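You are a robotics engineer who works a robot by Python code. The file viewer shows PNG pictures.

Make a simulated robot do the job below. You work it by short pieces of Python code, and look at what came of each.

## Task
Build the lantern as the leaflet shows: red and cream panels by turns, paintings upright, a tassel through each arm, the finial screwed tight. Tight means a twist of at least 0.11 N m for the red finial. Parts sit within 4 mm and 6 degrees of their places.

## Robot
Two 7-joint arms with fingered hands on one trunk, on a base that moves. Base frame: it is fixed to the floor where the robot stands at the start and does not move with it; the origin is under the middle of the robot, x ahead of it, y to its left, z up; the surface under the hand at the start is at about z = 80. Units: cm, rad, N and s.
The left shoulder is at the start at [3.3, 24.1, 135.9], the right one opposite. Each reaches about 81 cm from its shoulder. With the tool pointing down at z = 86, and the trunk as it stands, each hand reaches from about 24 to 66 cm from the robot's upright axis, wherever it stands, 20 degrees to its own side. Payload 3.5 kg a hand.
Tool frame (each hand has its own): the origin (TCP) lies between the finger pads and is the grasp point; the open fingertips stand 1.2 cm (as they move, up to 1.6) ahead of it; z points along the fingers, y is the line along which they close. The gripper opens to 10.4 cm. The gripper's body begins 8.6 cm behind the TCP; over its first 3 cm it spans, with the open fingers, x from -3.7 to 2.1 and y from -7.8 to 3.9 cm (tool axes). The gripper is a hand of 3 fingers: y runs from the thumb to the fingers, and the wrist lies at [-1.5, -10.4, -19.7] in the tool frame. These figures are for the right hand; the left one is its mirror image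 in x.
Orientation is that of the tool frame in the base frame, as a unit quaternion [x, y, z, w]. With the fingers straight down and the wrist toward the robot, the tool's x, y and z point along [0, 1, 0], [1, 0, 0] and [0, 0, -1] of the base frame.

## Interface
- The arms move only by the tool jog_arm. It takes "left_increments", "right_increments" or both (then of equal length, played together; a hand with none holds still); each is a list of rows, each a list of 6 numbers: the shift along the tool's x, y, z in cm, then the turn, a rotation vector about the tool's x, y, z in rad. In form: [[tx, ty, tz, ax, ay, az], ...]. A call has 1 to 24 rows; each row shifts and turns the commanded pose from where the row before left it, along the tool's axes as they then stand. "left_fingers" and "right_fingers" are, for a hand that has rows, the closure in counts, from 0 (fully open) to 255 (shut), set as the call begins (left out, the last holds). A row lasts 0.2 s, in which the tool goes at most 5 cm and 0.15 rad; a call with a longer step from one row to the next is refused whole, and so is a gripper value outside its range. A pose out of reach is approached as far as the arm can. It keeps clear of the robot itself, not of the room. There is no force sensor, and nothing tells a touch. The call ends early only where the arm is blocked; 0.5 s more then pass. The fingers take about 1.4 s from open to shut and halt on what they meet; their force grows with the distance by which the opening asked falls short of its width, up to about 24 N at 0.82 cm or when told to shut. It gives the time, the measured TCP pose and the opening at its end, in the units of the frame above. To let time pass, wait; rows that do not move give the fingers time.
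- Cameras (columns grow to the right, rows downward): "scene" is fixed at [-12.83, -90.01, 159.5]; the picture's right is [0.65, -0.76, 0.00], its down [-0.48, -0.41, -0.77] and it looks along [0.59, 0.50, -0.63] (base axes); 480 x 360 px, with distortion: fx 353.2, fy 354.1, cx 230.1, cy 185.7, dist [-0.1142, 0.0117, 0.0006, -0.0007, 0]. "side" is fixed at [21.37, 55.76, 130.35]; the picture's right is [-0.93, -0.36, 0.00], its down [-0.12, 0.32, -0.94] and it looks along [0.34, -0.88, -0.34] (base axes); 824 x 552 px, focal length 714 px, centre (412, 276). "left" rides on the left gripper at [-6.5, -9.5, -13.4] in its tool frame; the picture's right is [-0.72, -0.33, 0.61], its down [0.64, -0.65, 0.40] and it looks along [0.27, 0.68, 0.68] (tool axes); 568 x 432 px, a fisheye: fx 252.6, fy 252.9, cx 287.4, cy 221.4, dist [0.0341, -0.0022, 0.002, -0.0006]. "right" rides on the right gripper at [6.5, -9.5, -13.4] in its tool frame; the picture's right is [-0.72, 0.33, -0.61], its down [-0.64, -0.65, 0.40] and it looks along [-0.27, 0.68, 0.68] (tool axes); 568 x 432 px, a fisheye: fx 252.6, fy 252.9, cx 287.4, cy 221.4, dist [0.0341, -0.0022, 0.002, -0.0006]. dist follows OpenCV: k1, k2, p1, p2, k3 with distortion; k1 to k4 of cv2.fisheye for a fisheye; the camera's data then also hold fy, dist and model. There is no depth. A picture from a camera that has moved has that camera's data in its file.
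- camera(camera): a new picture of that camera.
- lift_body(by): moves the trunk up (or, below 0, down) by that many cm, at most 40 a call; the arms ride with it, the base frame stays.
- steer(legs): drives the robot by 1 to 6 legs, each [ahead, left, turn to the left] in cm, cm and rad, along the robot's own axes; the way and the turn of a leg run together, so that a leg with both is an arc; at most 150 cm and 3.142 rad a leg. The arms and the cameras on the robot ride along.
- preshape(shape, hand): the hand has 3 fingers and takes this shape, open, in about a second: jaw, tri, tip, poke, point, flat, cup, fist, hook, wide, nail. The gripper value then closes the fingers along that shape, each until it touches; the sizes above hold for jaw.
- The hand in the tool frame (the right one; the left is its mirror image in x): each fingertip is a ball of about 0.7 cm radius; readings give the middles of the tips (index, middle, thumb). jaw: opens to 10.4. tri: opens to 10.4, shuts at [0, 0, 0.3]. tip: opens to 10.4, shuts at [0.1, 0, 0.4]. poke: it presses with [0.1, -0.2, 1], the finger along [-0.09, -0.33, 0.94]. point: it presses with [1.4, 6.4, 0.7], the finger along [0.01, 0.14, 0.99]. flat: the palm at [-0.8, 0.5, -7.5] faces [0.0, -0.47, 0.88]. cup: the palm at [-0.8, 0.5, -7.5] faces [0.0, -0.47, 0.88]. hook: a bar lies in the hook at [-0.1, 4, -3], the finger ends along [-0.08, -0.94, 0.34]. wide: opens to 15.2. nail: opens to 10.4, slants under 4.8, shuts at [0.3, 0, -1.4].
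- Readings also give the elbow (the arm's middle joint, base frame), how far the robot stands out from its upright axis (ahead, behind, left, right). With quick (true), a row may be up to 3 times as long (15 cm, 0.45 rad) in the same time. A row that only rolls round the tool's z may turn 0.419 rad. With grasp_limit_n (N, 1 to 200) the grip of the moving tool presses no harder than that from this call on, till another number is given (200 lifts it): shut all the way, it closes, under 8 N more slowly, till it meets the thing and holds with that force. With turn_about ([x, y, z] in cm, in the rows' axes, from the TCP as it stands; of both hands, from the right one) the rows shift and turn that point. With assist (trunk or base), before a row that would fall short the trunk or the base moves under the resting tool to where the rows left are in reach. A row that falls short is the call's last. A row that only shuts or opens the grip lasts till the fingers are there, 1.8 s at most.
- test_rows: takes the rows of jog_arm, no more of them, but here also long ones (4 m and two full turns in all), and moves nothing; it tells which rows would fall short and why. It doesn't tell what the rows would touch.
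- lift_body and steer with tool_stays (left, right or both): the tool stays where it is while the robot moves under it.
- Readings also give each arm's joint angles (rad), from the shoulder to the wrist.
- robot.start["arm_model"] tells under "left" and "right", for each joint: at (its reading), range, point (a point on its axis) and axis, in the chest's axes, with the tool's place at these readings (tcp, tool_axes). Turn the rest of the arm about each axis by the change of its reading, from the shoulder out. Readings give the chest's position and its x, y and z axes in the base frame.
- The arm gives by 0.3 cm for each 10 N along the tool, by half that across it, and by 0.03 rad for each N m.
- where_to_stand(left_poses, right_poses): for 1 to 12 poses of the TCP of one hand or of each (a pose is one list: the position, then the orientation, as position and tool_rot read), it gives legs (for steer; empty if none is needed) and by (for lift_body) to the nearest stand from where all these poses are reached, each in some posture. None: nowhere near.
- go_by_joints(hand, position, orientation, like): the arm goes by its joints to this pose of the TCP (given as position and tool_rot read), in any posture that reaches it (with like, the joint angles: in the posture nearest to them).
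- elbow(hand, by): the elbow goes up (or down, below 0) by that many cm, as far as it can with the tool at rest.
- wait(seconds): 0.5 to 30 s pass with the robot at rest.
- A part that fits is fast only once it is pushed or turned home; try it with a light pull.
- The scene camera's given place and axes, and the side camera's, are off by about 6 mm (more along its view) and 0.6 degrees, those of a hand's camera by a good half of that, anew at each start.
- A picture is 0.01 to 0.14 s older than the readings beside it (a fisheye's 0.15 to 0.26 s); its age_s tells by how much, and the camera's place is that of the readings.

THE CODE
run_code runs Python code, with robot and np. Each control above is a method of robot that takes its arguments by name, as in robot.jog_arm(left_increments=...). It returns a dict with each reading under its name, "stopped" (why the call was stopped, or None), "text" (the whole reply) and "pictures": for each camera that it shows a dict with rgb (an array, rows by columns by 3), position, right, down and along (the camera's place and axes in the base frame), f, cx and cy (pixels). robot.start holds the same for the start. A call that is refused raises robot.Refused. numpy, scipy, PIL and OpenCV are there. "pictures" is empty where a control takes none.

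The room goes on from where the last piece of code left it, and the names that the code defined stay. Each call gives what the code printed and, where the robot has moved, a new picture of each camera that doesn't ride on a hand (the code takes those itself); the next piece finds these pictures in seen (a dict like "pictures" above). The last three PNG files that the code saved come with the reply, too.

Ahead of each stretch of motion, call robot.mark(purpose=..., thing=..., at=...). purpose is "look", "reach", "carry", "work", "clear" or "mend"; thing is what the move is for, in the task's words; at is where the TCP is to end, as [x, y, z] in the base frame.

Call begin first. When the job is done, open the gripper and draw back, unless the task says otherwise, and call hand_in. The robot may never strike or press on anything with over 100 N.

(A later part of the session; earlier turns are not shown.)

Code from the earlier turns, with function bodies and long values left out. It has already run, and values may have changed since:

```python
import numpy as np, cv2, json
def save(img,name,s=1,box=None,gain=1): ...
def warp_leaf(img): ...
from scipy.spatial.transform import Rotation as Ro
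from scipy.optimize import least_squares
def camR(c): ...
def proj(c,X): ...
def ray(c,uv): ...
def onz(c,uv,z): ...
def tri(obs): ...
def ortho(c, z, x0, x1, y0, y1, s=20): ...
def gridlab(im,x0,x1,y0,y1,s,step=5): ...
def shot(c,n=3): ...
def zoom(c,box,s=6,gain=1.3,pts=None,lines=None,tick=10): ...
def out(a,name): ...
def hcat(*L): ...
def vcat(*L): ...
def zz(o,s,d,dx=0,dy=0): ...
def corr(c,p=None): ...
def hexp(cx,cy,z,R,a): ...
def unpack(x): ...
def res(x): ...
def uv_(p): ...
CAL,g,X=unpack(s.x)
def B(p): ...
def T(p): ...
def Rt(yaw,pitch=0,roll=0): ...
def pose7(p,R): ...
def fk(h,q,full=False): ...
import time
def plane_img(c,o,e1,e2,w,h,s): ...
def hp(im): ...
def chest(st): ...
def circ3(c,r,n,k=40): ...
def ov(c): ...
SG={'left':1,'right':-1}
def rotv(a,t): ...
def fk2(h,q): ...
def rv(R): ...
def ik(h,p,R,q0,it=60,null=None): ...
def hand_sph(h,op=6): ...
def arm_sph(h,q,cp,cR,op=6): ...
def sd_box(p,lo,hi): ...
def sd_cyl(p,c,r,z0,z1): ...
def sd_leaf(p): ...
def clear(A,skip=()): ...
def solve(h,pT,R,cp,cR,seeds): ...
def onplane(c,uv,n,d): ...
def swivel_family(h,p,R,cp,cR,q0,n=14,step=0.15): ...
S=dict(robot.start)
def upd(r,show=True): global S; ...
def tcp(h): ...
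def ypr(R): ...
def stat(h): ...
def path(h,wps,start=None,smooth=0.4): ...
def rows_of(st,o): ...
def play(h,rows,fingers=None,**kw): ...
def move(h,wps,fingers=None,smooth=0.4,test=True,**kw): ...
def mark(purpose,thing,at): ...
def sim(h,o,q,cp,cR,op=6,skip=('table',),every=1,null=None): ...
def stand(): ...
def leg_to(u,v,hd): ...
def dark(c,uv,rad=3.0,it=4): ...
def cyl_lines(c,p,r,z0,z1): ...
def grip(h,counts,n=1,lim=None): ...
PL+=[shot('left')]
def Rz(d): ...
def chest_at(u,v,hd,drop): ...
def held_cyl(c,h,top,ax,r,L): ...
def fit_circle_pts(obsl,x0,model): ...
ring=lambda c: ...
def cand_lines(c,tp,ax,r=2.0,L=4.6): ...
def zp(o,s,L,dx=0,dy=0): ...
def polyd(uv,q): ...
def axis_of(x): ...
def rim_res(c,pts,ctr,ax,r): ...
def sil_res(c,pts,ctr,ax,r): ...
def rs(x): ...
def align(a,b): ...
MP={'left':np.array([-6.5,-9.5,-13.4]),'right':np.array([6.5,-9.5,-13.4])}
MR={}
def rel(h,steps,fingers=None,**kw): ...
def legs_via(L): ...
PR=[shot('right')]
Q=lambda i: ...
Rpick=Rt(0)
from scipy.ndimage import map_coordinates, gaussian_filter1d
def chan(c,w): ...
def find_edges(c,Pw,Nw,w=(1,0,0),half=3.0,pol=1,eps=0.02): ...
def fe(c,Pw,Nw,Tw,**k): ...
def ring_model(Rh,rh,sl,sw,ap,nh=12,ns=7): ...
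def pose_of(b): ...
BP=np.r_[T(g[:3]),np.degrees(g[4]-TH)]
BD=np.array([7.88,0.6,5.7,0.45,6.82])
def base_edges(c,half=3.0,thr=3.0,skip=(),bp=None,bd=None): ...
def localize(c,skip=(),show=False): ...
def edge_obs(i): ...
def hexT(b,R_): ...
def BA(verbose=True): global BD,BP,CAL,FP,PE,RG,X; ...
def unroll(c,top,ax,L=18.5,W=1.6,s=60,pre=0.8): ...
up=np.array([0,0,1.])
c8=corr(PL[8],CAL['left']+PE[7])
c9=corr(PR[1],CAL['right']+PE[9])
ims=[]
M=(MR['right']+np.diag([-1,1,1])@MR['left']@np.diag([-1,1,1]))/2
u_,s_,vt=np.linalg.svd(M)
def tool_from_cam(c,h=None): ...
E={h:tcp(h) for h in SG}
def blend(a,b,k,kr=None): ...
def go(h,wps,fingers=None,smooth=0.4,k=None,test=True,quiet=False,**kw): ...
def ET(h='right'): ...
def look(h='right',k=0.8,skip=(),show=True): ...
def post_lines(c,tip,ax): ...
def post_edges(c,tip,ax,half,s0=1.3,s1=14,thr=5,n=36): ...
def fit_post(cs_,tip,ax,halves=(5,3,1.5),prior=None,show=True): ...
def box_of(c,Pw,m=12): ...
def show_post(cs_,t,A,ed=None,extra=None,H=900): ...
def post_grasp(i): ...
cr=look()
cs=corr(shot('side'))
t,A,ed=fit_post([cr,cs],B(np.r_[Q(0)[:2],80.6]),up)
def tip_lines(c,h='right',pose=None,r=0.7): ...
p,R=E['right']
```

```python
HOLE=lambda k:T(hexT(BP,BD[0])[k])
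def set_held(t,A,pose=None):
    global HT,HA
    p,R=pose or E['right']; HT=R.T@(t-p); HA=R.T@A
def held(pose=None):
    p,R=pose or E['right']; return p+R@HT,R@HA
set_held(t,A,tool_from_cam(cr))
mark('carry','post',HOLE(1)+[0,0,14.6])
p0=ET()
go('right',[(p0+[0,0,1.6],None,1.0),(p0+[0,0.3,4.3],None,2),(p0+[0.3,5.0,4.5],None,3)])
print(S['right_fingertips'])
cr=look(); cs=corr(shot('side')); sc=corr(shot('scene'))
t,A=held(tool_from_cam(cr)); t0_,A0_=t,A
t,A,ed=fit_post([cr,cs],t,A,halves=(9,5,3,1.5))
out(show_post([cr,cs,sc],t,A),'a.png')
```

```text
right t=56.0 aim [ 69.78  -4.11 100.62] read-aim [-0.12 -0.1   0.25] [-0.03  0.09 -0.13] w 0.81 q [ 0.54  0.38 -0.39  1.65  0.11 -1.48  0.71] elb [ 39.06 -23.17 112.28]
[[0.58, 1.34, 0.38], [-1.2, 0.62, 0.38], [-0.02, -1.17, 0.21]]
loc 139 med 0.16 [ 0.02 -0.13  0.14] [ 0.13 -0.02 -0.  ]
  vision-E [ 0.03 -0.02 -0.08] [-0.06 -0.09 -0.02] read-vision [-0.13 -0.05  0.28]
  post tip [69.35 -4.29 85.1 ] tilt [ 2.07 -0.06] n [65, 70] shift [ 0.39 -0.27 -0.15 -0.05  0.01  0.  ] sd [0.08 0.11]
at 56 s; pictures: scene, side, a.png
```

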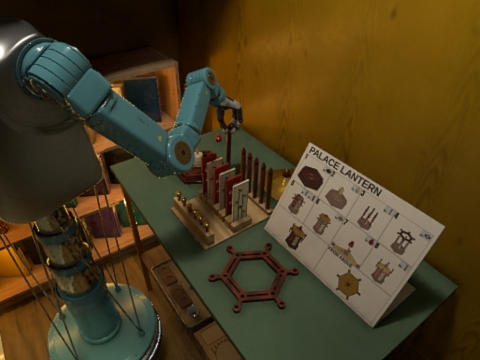

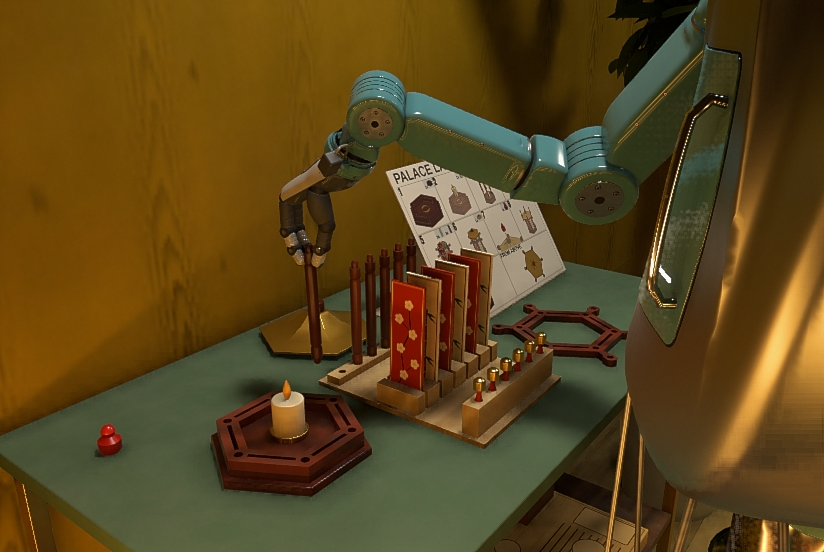

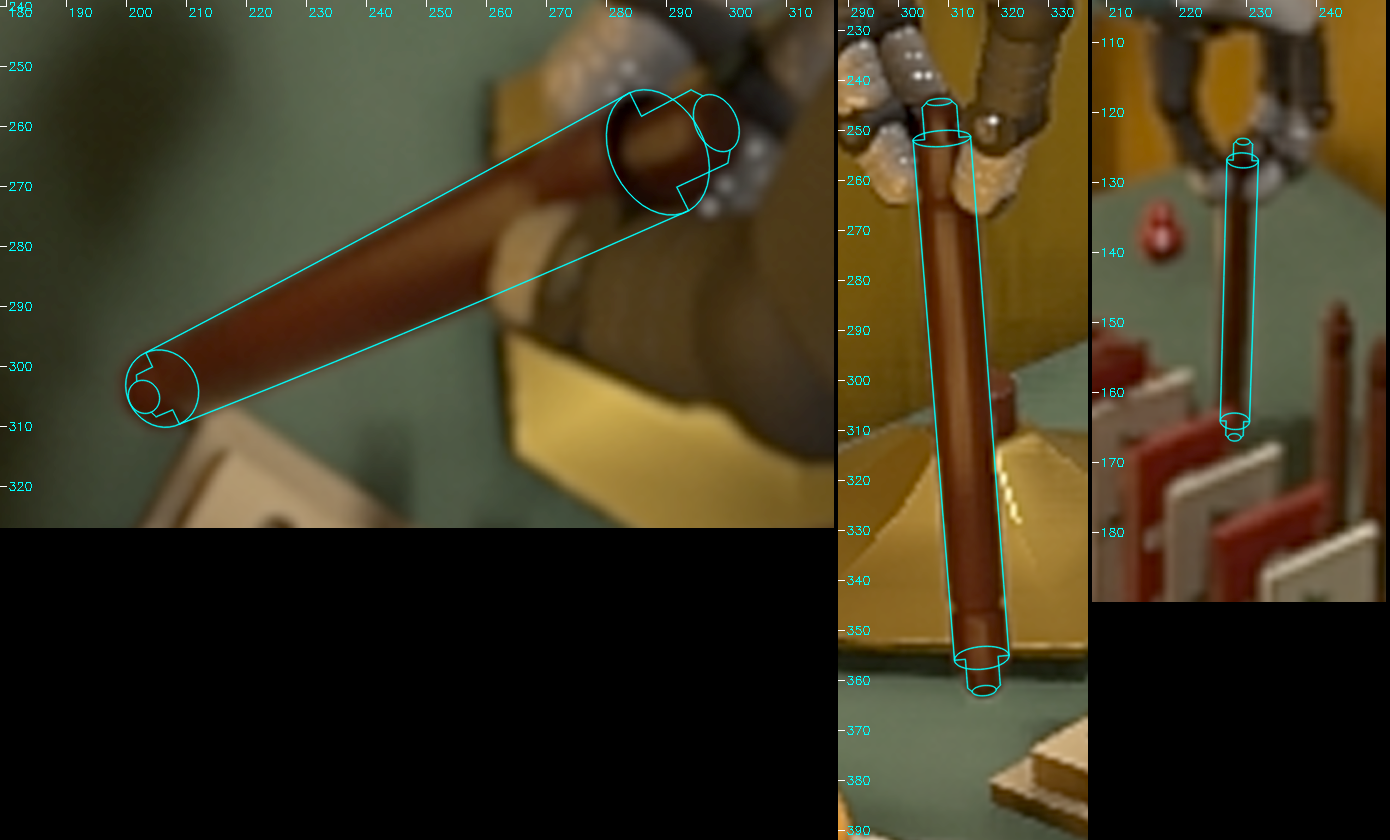

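```python
def poly_sdf(prof,r,s):
    Pp=np.array([(-prof[0][1],prof[0][0])]+[(b,a) for a,b in prof]+[(-prof[-1][1],prof[-1][0])]); Qp=np.stack([r,s],-1); d=np.full(r.shape,1e9)
    for a,b in zip(Pp[:-1],Pp[1:]):
        e=b-a; t=np.clip(((Qp-a)@e)/(e@e+1e-12),0,1); d=np.minimum(d,((Qp-a-t[...,None]*e)**2).sum(-1))
    ss=np.array([p[0] for p in prof])+np.arange(len(prof))*1e-6; ins=(s>ss[0])&(s<ss[-1])&(r<np.interp(s,ss,[p[1] for p in prof]))
    return np.sqrt(d)*np.where(ins,-1,1)
def ray_sdf(c,uv,tip,ax,prof,span=2.5,n=61):
    d=ray(c,uv); w=c['position']-tip; dp=d-(d@ax)[:,None]*ax; wp=w-(w@ax)*ax; t0=-(dp@wp)/(dp*dp).sum(1)
    rm=max(p[1] for p in prof)*1.25/np.linalg.norm(dp,axis=1); i=np.arange(len(d))
    tt=t0[:,None]+rm[:,None]*np.linspace(-1,1,25)
    for it in range(2):
        Y=w+d[:,None]*tt[...,None]; s_=Y@ax; f=poly_sdf(prof,np.linalg.norm(Y-s_[...,None]*ax,axis=-1),s_); k=f.argmin(1)
        if it==0: tt=tt[i,k][:,None]+(rm/12)[:,None]*np.linspace(-1,1,25)
    return f[i,k]
def outline(c,tip,ax,prof,s0,s1,step=1.5):
    Pp=[]
    for (sa,ra),(sb,rb) in zip(prof[:-1],prof[1:]):
        m=max(2,int(np.hypot(sb-sa,rb-ra)/0.2)+1)
        for s_,r_ in zip(np.linspace(sa,sb,m),np.linspace(ra,rb,m)):
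            if s0<=s_<=s1: Pp.append(circ3(tip+ax*s_,r_,ax,36)[:-1])
    uv=proj(c,np.vstack(Pp)); f=ray_sdf(c,uv,tip,ax,prof); uv=uv[f>-0.012]
    uv=uv[np.unique(np.round(uv/step).astype(int),axis=0,return_index=True)[1]]
    gq=np.stack([ray_sdf(c,uv+e,tip,ax,prof)-ray_sdf(c,uv-e,tip,ax,prof) for e in ([.5,0],[0,.5])],1)
    return uv,gq/(np.linalg.norm(gq,axis=1)[:,None]+1e-12)
def edges2d(c,uv,n,w,half,pol=1):
    s=np.arange(-half-1.5,half+1.51,0.25); Qp=uv[:,None]+s[None,:,None]*n[:,None]
    pr=map_coordinates(chan(c,w),[Qp[...,1],Qp[...,0]],order=1,mode='nearest')
    d=gaussian_filter1d(pr,2.4,axis=1,order=1)*4; d=np.abs(d) if pol==0 else d*pol
    k=d[:,6:-6].argmax(1)+6; i=np.arange(len(k)); a,b,cc=d[i,k-1],d[i,k],d[i,k+1]
    off=s[k]+0.25*np.clip(0.5*(a-cc)/(a-2*b+cc-1e-9),-1,1)
    return uv+off[:,None]*n,b*((b>=a)&(b>=cc))
POST=[(0,.33),(.12,.45),(1,.45),(1,.75),(16,.75),(16,.45),(16.88,.45),(17,.33)]
def fit_rev(cs_,tip,ax,prof,sg,srange,halves=(5,3,1.5),w=(-0.3,1,0),pol=1,thr=5,ph=0.1,pt=1.0,pz=0.08,show=True):
    """solid of revolution; sg: where it is gripped"""
    a=np.cross(ax,[0,1,0]); a/=np.linalg.norm(a); b=np.cross(ax,a); top0=tip+ax*sg; x=np.zeros(5+len(cs_))
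    def mk(x):
        tp=tip+x[0]*a+x[1]*b; hd=top0+x[2]*a+x[3]*b; A=(hd-tp)/np.linalg.norm(hd-tp); return hd-(sg-x[4])*A,A
    for half in halves:
        ed=[]
        for c in cs_:
            uv,n=outline(c,*mk(x),prof,*srange); e,bb=edges2d(c,uv,n,w,half if c['name']!='scene' else min(half,2),pol); ed.append(e[bb>thr])
        def f(x):
            t,A=mk(x); return np.r_[np.concatenate([(ray_sdf(c,e,t,A,prof)-x[5+j])/(0.3 if c['name']=='scene' else 0.07) for j,(c,e) in enumerate(zip(cs_,ed)) if len(e)]),x[2:4]/ph,x[:2]/pt,x[4]/pz,x[5:]/0.03]
        s=least_squares(f,x,loss='cauchy',diff_step=None,max_nfev=15); x=s.x
    cov=np.linalg.inv(s.jac.T@s.jac); t,A=mk(x)
    if show: print('  tip',T(t),'tilt',np.degrees(T(A)[:2]),'n',[len(e) for e in ed],'shift',x,'sd',np.sqrt(np.diag(cov))[[0,1,4]])
    return t,A,ed
t0=time.time()
for L in ([cr],[cr,cs],[cr,cs,sc]): t2,A2,ed=fit_rev(L,t,A,POST,15.2,(0,13.5),halves=(2.5,1.5))
print(time.time()-t0)
t,A,ed=fit_rev([cr,cs],t,A,POST,15.2,(0,13.5),halves=(2.5,1.5),show=False)
set_held(t,A,tool_from_cam(cr))
def upright(R=None):
    R=E['right'][1] if R is None else R; return align(R@HA,up)@R
def tcp_for(tipT,R): return np.array(tipT)-T(R@HT)
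Rp=upright(); h1=HOLE(1)
go('right',[(tcp_for([70,8,85.3],Rp),Rp,4),(tcp_for(h1+[0.6,-0.5,2],Rp),Rp,3.5),(tcp_for(h1+[0,0,0.7],Rp),Rp,1.2)])
print(S['right_fingertips'])
cr=look(); cs=corr(shot('side'))
t,A,ed=fit_rev([cr,cs],*held(tool_from_cam(cr)),POST,15.2,(0,13.5),halves=(3,1.5)); print('to hole',T(t)-h1)
holes=lambda c:[(proj(c,circ3(p_,0.5,up)),(255,0,255)) for p_ in hexT(BP,BD[0])]
out(show_post([cr,cs],t,A,extra=holes),'a.png')
```

```text
tip [69.33 -4.26 85.09] tilt [ 2.06 -0.14] n [110] shift [ 0.02 -0.03  0.02 -0.01 -0.01  0.01] sd [0.03 0.03 0.08]
  tip [69.32 -4.26 85.09] tilt [ 2.19 -0.22] n [107, 130] shift [ 0.02 -0.04 -0.    0.01 -0.01  0.01  0.  ] sd [0.02 0.03 0.04]
  tip [69.3  -4.25 85.11] tilt [ 2.08 -0.09] n [107, 130, 43] shift [ 0.04 -0.05  0.03 -0.05  0.01  0.    0.   -0.04] sd [0.02 0.02 0.04]
14.137206792831421
right t=58.1 aim [63.45 15.28 99.2 ] read-aim [-0.28  0.04  0.13] [ 0.14  0.12 -0.25] w 0.78 q [ 0.69 -0.02 -0.72  1.35 -0.18 -1.52  1.03] elb [ 38.57 -10.14 113.47]
[[0.64, 1.25, 0.39], [-1.03, 0.57, 0.35], [-0.02, -1.17, 0.21]]
loc 138 med 0.18 [ 0.01 -0.14  0.06] [ 0.14 -0.07 -0.03]
  vision-E [0.16 0.05 0.11] [ 0.11 -0.18  0.14] read-vision [-0.3  -0.03 -0.04]
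  tip [63.38 15.56 83.9 ] tilt [ 0.93 -1.29] n [21, 145] shift [ 0.17 -0.37 -0.02 -0.01  0.04  0.01  0.01] sd [0.12 0.16 0.11]
to hole [-0.21  0.44  0.92]
at 58 s; pictures: scene, side, a.png
```

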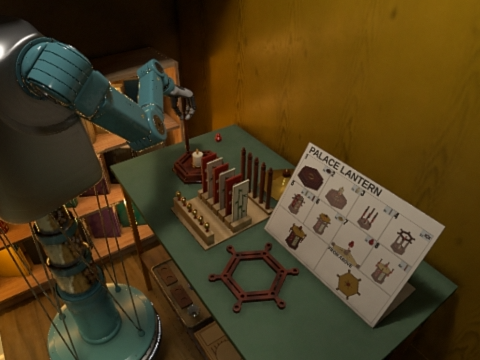

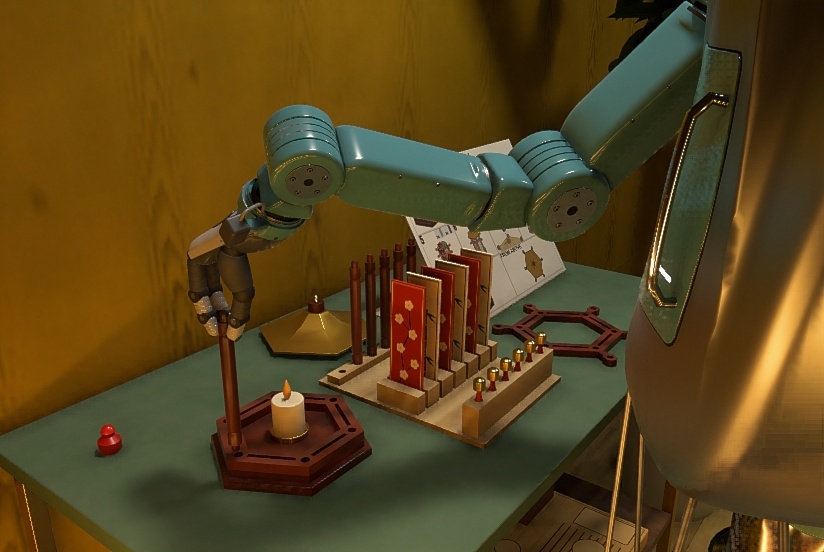

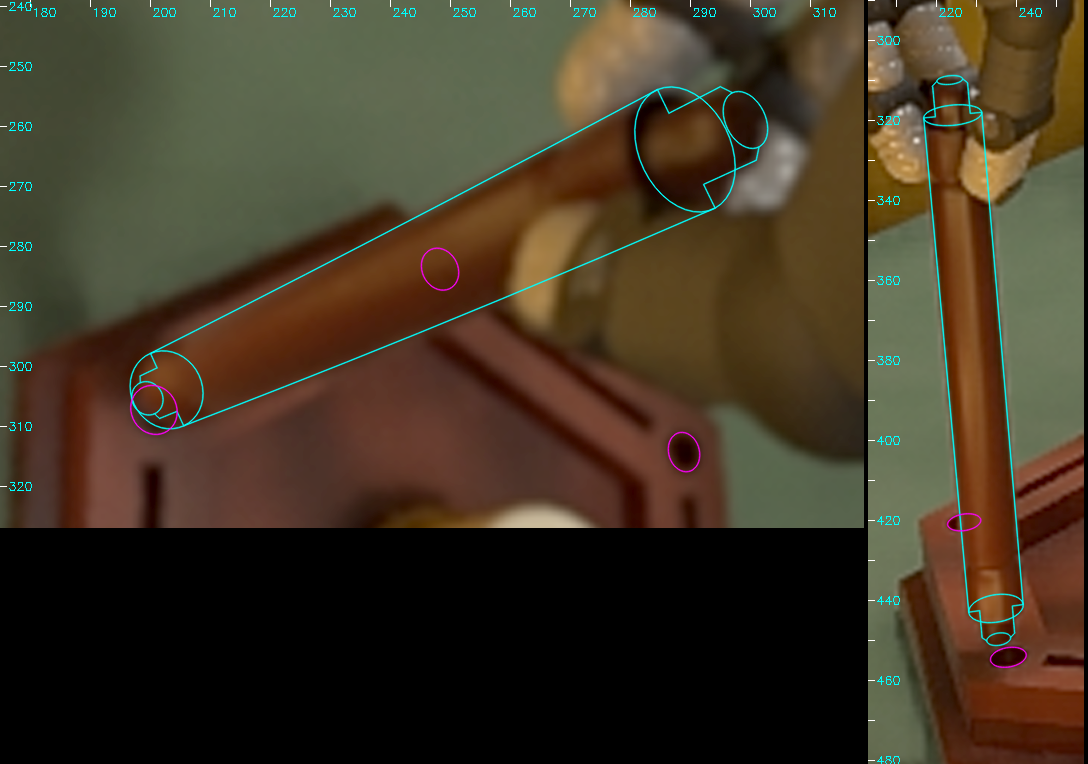

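```python
t1,A1=held(tool_from_cam(cr)); print('rigid',T(t1)-h1,np.degrees(T(A1)[:2]))
def stretch(c,w,lo,hi):
    d=dict(c); g_=np.clip((chan(c,w)-lo)/(hi-lo),0,1)*255; d['rgb']=np.repeat(g_[...,None],3,2).astype(np.uint8); return d
bx=(180,280,240,325); bs=(215,420,260,470)
out(vcat(hcat(zoom(cr,bx,10,1.6),zoom(stretch(cr,(0,0,1),0,50),bx,10,1.3,lines=post_lines(cr,t1,A1))),hcat(zoom(cs,bs,11,1.6),zoom(cs,bs,11,1.6,lines=post_lines(cs,t1,A1)+holes(cs)))),'a.png')
for w in ((0,0,1),(-0.15,0,1)):
    t2,A2,ed=fit_rev([cr,cs],t1,A1,POST,15.2,(0,13.5),halves=(2.5,1.5),w=w,thr=2); print(T(t2)-h1)
```

```text
rigid [0.05 0.12 0.87] [-0.12 -0.18]
  tip [63.93 15.12 83.48] tilt [-1.12  0.35] n [88, 154] shift [-0.25  0.19 -0.03 -0.02 -0.39 -0.    0.01] sd [0.09 0.12 0.1 ]
[0.34 0.   0.49]
  tip [63.85 15.18 83.53] tilt [-0.8   0.09] n [92, 156] shift [-0.19  0.12 -0.04  0.   -0.34 -0.    0.01] sd [0.05 0.06 0.07]
[0.27 0.06 0.54]
at 58 s; pictures: a.png
```

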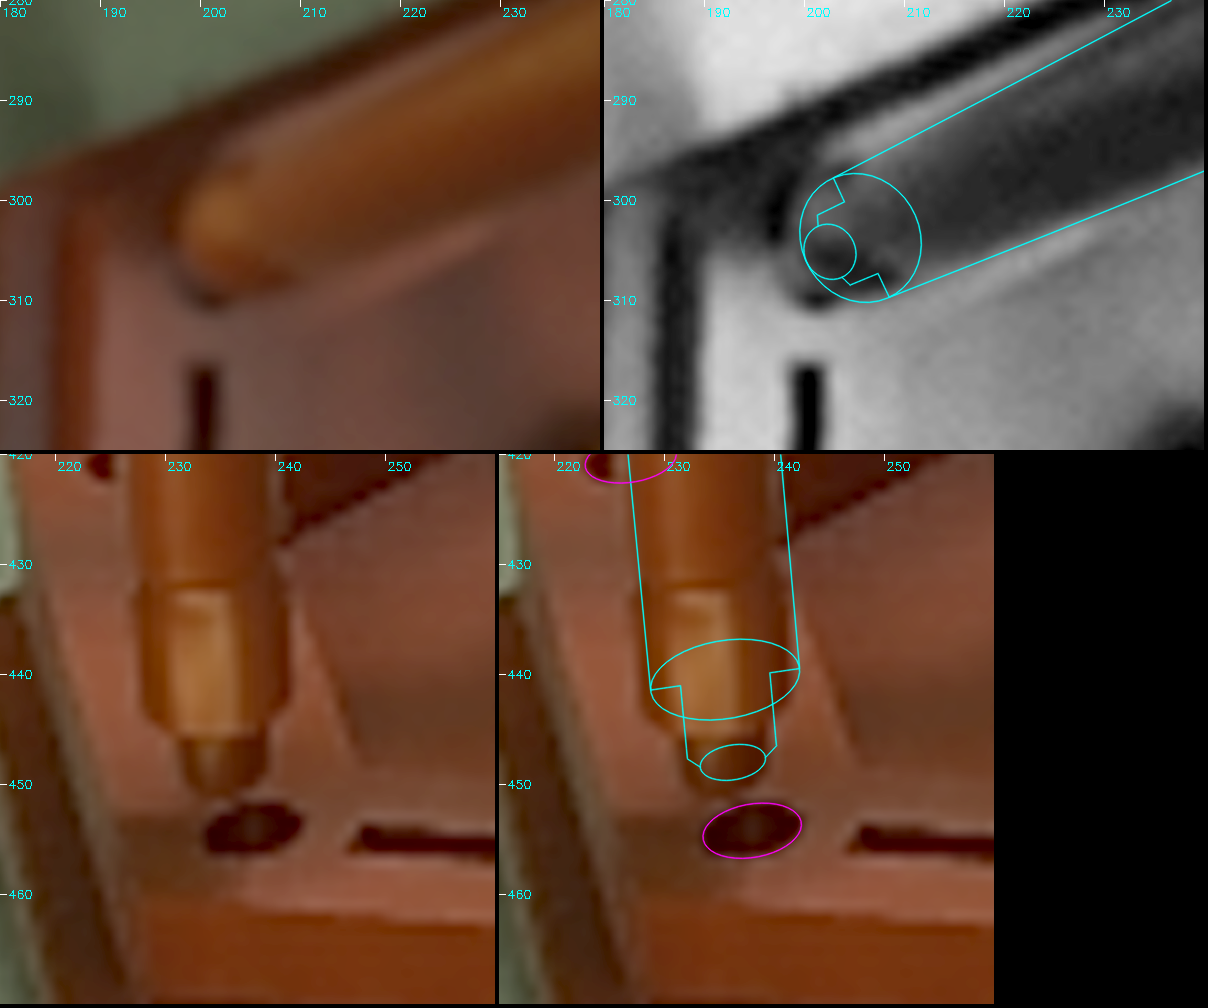

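```python
_e2d=edges2d
def edges2d(c,uv,n,w,half,pol=1):
    if w is not None: return _e2d(c,uv,n,w,half,pol)
    s=np.arange(-half-1.5,half+1.51,0.25); Qp=uv[:,None]+s[None,:,None]*n[:,None]; d=0
    for ww in ((.6,0,0),(0,1,0),(0,0,1.3)):
        d=d+(gaussian_filter1d(map_coordinates(chan(c,ww),[Qp[...,1],Qp[...,0]],order=1,mode='nearest'),2.4,axis=1,order=1)*4)**2
    d=np.sqrt(d); dd=d*np.exp(-0.5*(s/(half*1.2))**2)
    pk=np.zeros_like(d,bool); pk[:,6:-6]=(d[:,6:-6]>=d[:,5:-7])&(d[:,6:-6]>=d[:,7:-5])
    k=np.clip((dd*pk).argmax(1),1,len(s)-2); i=np.arange(len(k)); a,b,cc=d[i,k-1],d[i,k],d[i,k+1]
    off=s[k]+0.25*np.clip(0.5*(a-cc)/(a-2*b+cc-1e-9),-1,1)
    return uv+off[:,None]*n,b*pk.any(1)
POST=[(0,.33),(.12,.45),(1,.45),(1,.75),(2.5,.75),(2.55,.66),(3.2,.68),(8.5,.75),(13.8,.68),(14.45,.66),(14.5,.75),(16,.75),(16,.45),(16.88,.45),(17,.33)]
t2,A2,ed=fit_rev([cr,cs],t1,A1,POST,15.2,(0,13.5),halves=(2.5,2,1.5),w=None,thr=4,pz=0.03); print(T(t2)-h1)
out(vcat(zoom(cr,(180,245,310,325),8,1.6,pts=ed[0],lines=post_lines(cr,t2,A2)),hcat(zoom(cs,bs,11,1.6,pts=ed[1],lines=post_lines(cs,t2,A2)+holes(cs)),zoom(cs,(205,300,250,350),11,1.6,lines=post_lines(cs,t2,A2)))),'a.png')
```

```text
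tip [63.68 15.29 83.77] tilt [-0.3  -0.11] n [110, 156] shift [-0.05 -0.03 -0.01 -0.06 -0.09  0.03  0.05] sd [0.04 0.05 0.07]
[0.09 0.17 0.78]
at 58 s; pictures: a.png
```

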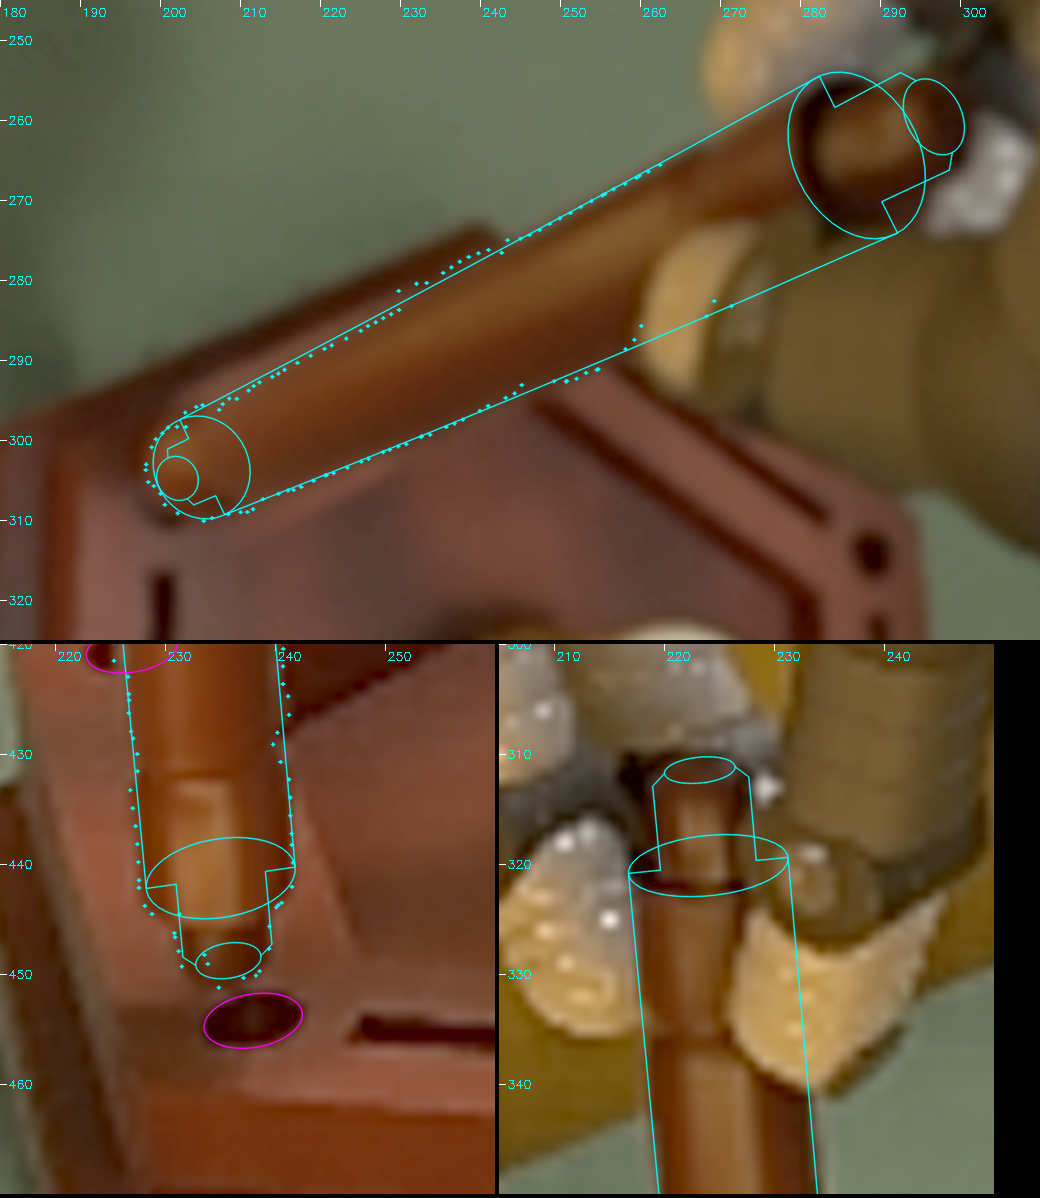

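```python
top=t1+A1*15.2; tt=B(h1+[-0.03,0.27,0.85]); AA=(top-tt)/np.linalg.norm(top-tt); set_held(tt,AA,tool_from_cam(cr)); print(np.degrees(T(AA)[:2]))
Rp=upright()
go('right',[(tcp_for(h1+[0,0,0.25],Rp),Rp,0.6)])
cr=look(); cs=corr(shot('side'))
t1,A1=held(tool_from_cam(cr)); print('rigid',T(t1)-h1)
out(vcat(hcat(zoom(cr,bx,10,1.6),zoom(cr,bx,10,1.6,lines=post_lines(cr,t1,A1)+holes(cr))),hcat(zoom(cs,bs,11,1.6),zoom(cs,bs,11,1.6,lines=post_lines(cs,t1,A1)+holes(cs)))),'a.png')
```

```text
[ 0.19 -0.74]
right t=58.9 aim [63.44 15.29 98.77] read-aim [-0.21 -0.13 -0.03] [ 0.05  0.35 -0.09] w 0.78 q [ 0.69 -0.02 -0.73  1.33 -0.19 -1.51  1.03] elb [ 38.53 -10.14 113.32]
loc 131 med 0.21 [ 0.01 -0.21 -0.02] [ 0.08 -0.16  0.09]
  vision-E [ 0.    0.06 -0.02] [0.15 0.1  0.04] read-vision [-0.2  -0.18 -0.01]
rigid [-0.04  0.1   0.23]
at 59 s; pictures: scene, side, a.png
```

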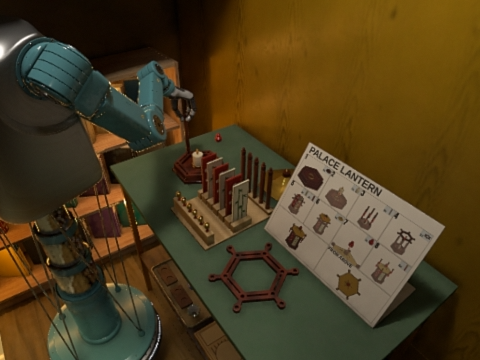

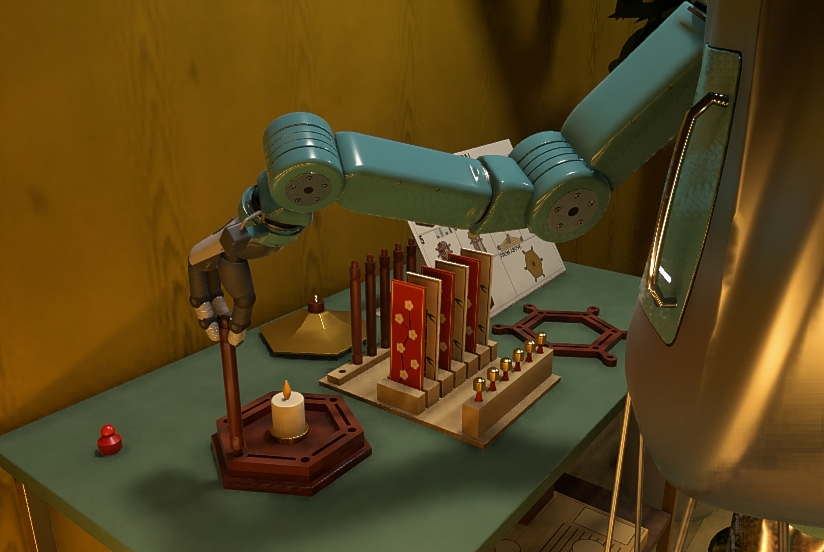

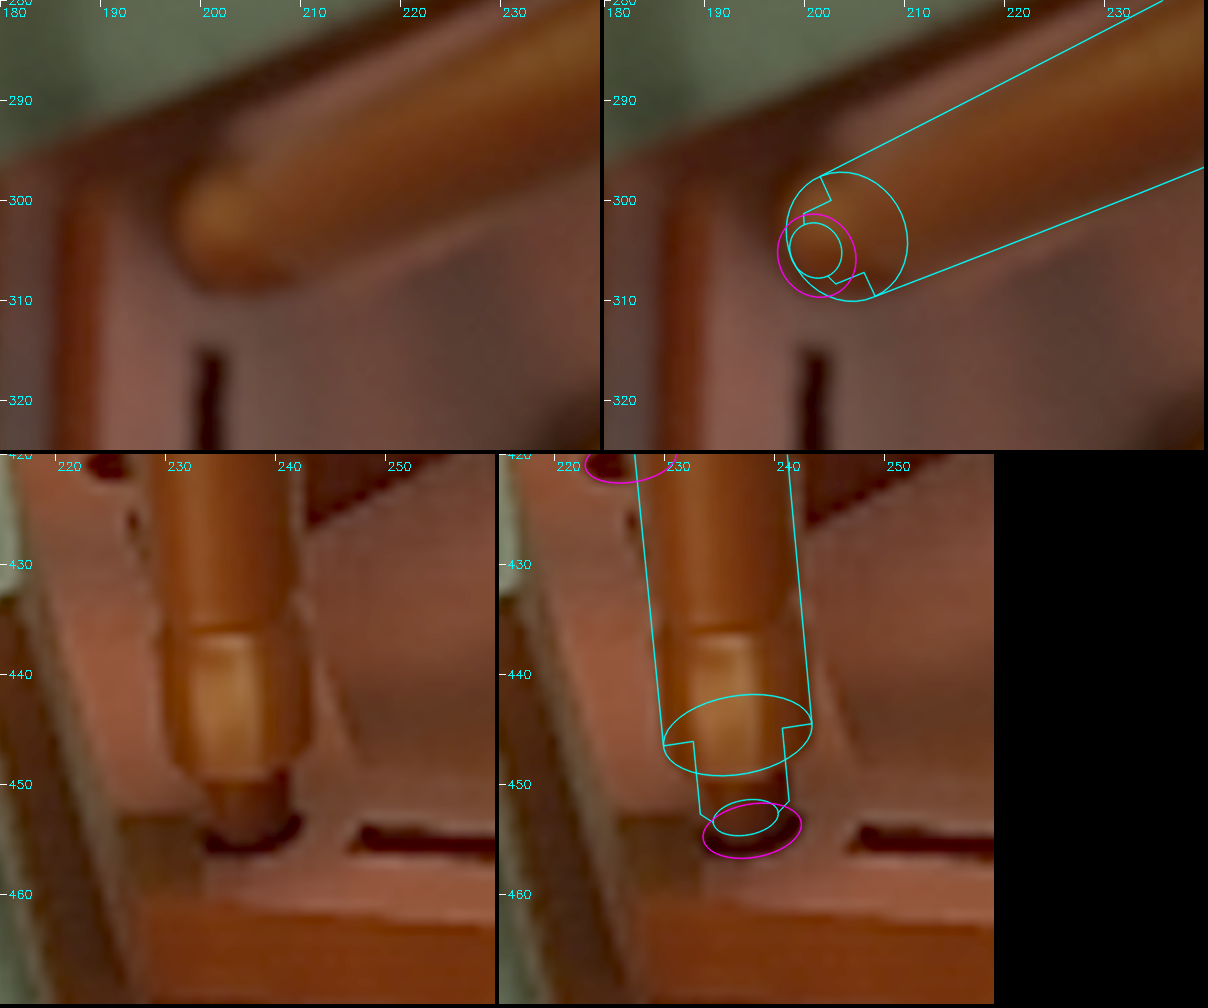

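```python
mark('work','post',ET()-[0,0,1.3])
p0=ET()
go('right',[(p0+[0.03,-0.07,-0.15],None,0.3),(p0+[0.03,-0.07,-0.85],None,0.35)])
def check(k,skip=()):
    global cr,cs
    cr=look(skip=skip); cs=corr(shot('side')); t1,A1=held(tool_from_cam(cr)); print('rigid',T(t1)-HOLE(k),np.degrees(T(A1)[:2]),S['right_fingertips'])
    u1=proj(cr,B(HOLE(k)))[0]; u2=proj(cs,B(HOLE(k)))[0]; bx=np.r_[u1-[20,25],u1+[35,15]]; bs=np.r_[u2-[20,35],u2+[20,12]]; u3=proj(cs,t1+16*A1)[0]; bt=np.r_[u3-[18,15],u3+[18,32]]
    return vcat(hcat(zoom(cr,bx,10,1.6),zoom(cr,bx,10,1.6,lines=post_lines(cr,t1,A1)+holes(cr))),hcat(zoom(cs,bs,10,1.6),zoom(cs,bs,10,1.6,lines=post_lines(cs,t1,A1)+holes(cs)),zoom(cs,bt,10,1.6,lines=post_lines(cs,t1,A1))))
out(check(1),'a.png')
```

```text
right t=60.2 aim [63.47 15.26 97.9 ] read-aim [-0.3  -0.29  0.09] [-0.07  0.25 -0.12] w 0.78 q [ 0.68 -0.02 -0.73  1.31 -0.2  -1.48  1.04] elb [ 38.34 -10.02 113.06]
loc 126 med 0.21 [-0.02 -0.18  0.15] [ 0.1  -0.15  0.04]
  vision-E [ 0.05 -0.09 -0.12] [-0.   -0.02  0.03] read-vision [-0.33 -0.19  0.21]
rigid [ 0.03 -0.1  -0.74] [ 0.09 -0.12] [[0.64, 1.25, 0.39], [-1.03, 0.57, 0.35], [-0.02, -1.17, 0.21]]
at 60 s; pictures: scene, side, a.png
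```

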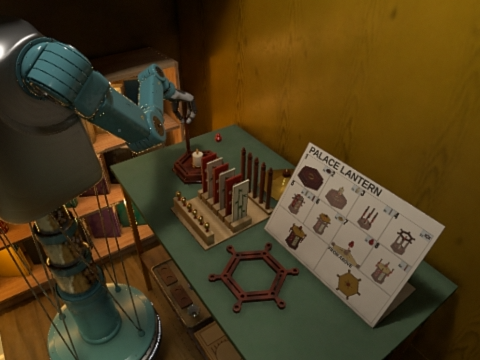

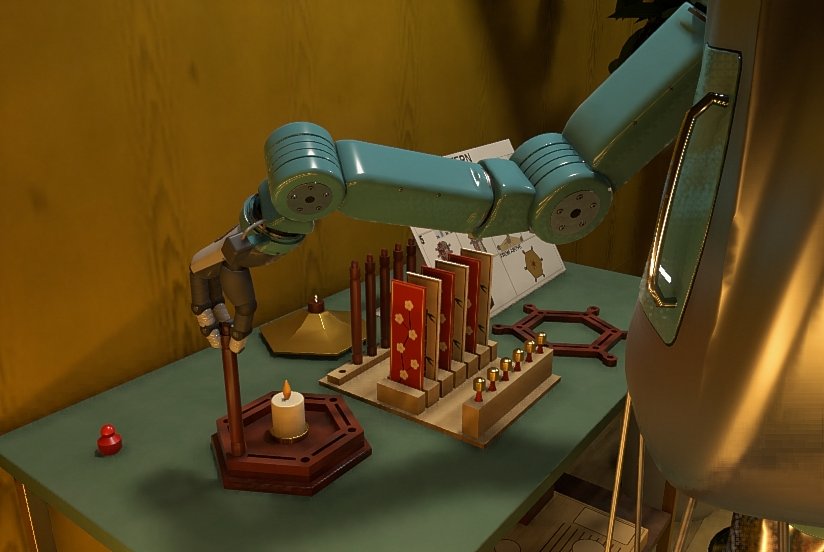

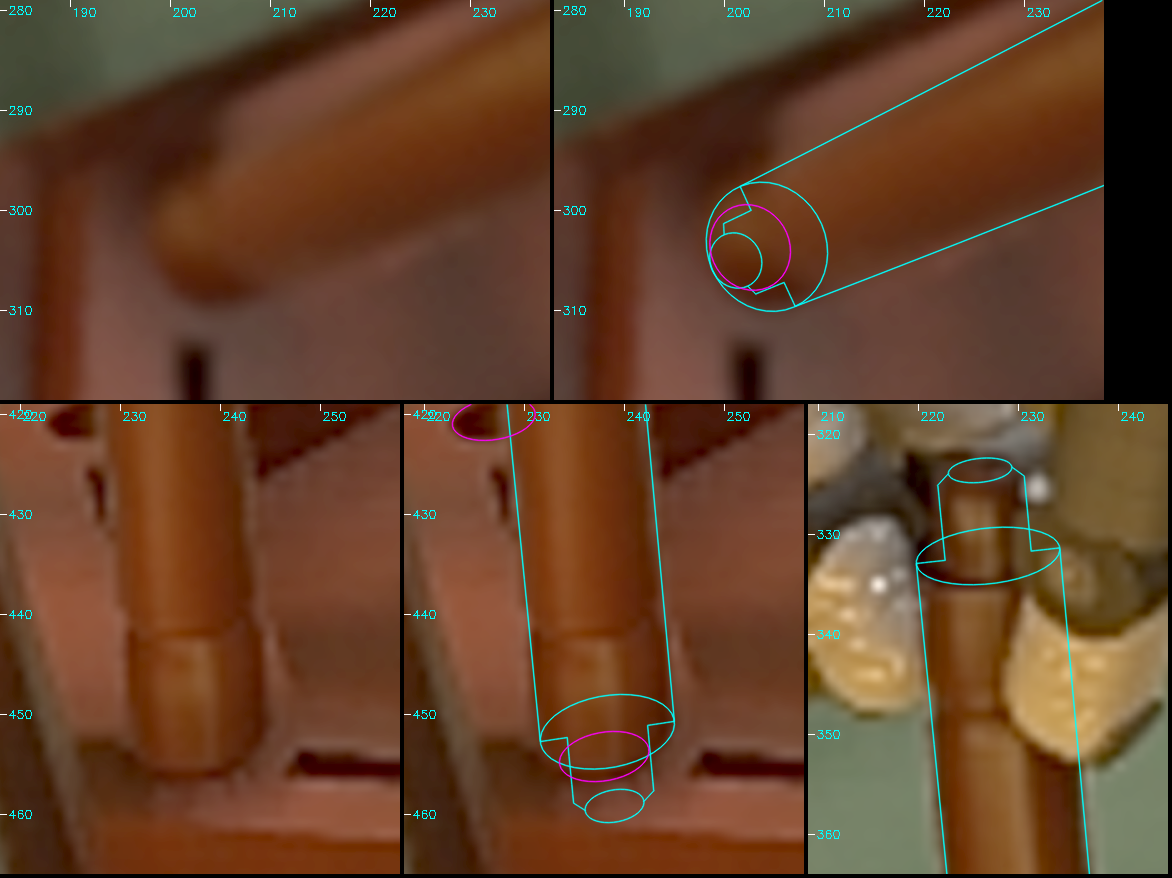

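```python
def relgo(steps,h='right',fingers=None,**kw):
    p,R=E[h]; rows=[[float(x) for x in R.T@B(d)]+[0,0,0] for d in steps]
    r=play(h,rows,fingers,**kw); E[h]=(p+B(np.sum(steps,0)),R); m=tcp(h)
    print(h,'t=%.1f'%S['clock'],'aim',T(E[h][0]),'read-aim',T(m[0]-E[h][0]),'w',S[h+'_gripper_width'],S[h+'_fingertips']); return r
def seated(c,k): return post_lines(c,B(HOLE(k)-[0,0,1]),up)
def strip(k,pics):
    u2=proj(cs,B(HOLE(k)))[0]; bs=np.r_[u2-[16,30],u2+[16,10]]; u3=proj(cs,B(HOLE(k)+[0,0,15]))[0]; bt=np.r_[u3-[16,15],u3+[16,25]]
    return vcat(hcat(*[zoom(c,bt,9,1.6) for c in pics],zoom(pics[-1],bt,9,1.6,lines=seated(cs,k))),hcat(*[zoom(c,bs,9,1.6) for c in pics],zoom(pics[-1],bs,9,1.6,lines=seated(cs,k))))
relgo([(0,0,-0.25),(0,0,-0.25),(0,0,-0.25),(0,0,0)])
s1=corr(shot('side')); c1=localize(shot('right')); print('hand',T(tool_from_cam(c1)[0]))
relgo([(0,0,0.3),(0,0,0.2),(0,0,0.2),(0,0,0.2),(0,0,0.2)],fingers=255,grasp_limit_n=2)
s2=corr(shot('side')); c2=localize(shot('right')); print('hand',T(tool_from_cam(c2)[0]))
out(strip(1,[cs,s1,s2]),'a.png')
```

```text
right t=61.4 aim [63.49 15.17 97.06] read-aim [-0.14  0.13  0.46] w 0.79 [[0.64, 1.25, 0.39], [-1.11, 0.45, 0.39], [0.1, -1.19, 0.19]]
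hand [63.46 15.28 97.47]
right t=62.9 aim [63.49 15.17 98.16] read-aim [-0.13 -0.22  0.16] w 0.87 [[0.52, 1.21, 0.4], [-1.03, 0.74, 0.4], [0.04, -1.39, 0.3]]
hand [63.55 15.17 98.21]
at 63 s; pictures: scene, side, a.png
```

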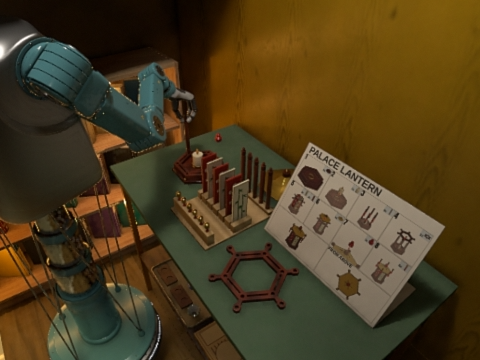

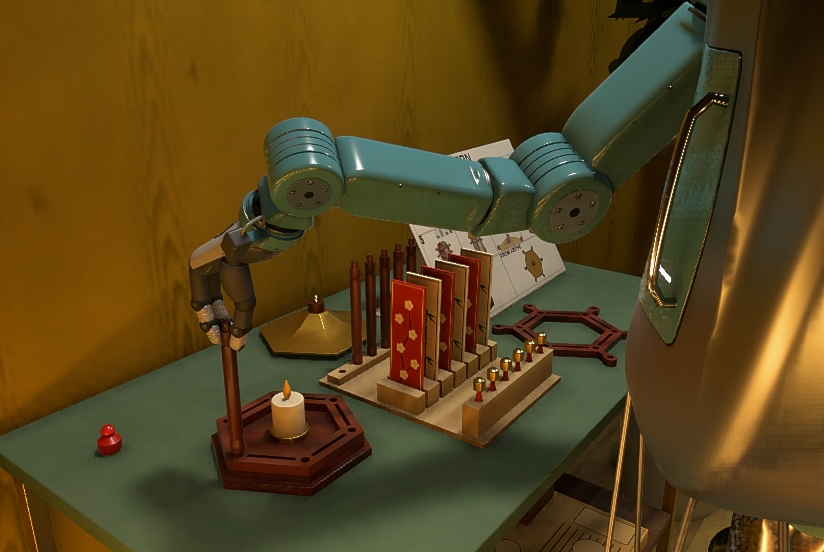

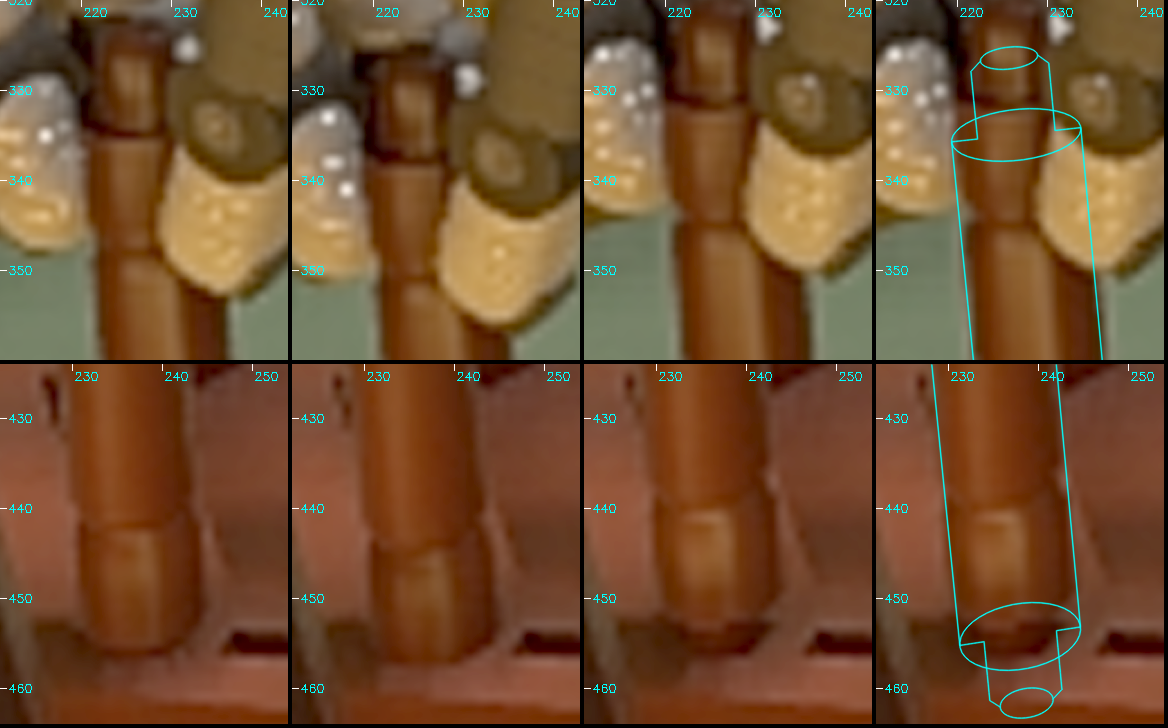

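```python
E['right']=blend(E['right'],tool_from_cam(c2),0.7)
relgo([(0,0,0.25),(0,0,0.25),(0,0,0)],fingers=255,grasp_limit_n=24)
out(check(1),'a.png')
```

```text
right t=63.8 aim [63.53 15.17 98.7 ] read-aim [-0.23 -0.02  0.08] w 0.68 [[0.74, 1.2, 0.4], [-1.13, 0.37, 0.3], [0.04, -1.17, 0.19]]
loc 125 med 0.18 [-0.09 -0.24  0.21] [ 0.14 -0.1   0.  ]
  vision-E [ 0.04 -0.01 -0.09] [-0.08 -0.01 -0.03] read-vision [-0.26 -0.01  0.17]
rigid [ 0.09 -0.1   0.08] [ 0.1  -0.13] [[0.74, 1.2, 0.4], [-1.13, 0.37, 0.3], [0.04, -1.17, 0.19]]
at 64 s; pictures: scene, side, a.png
```

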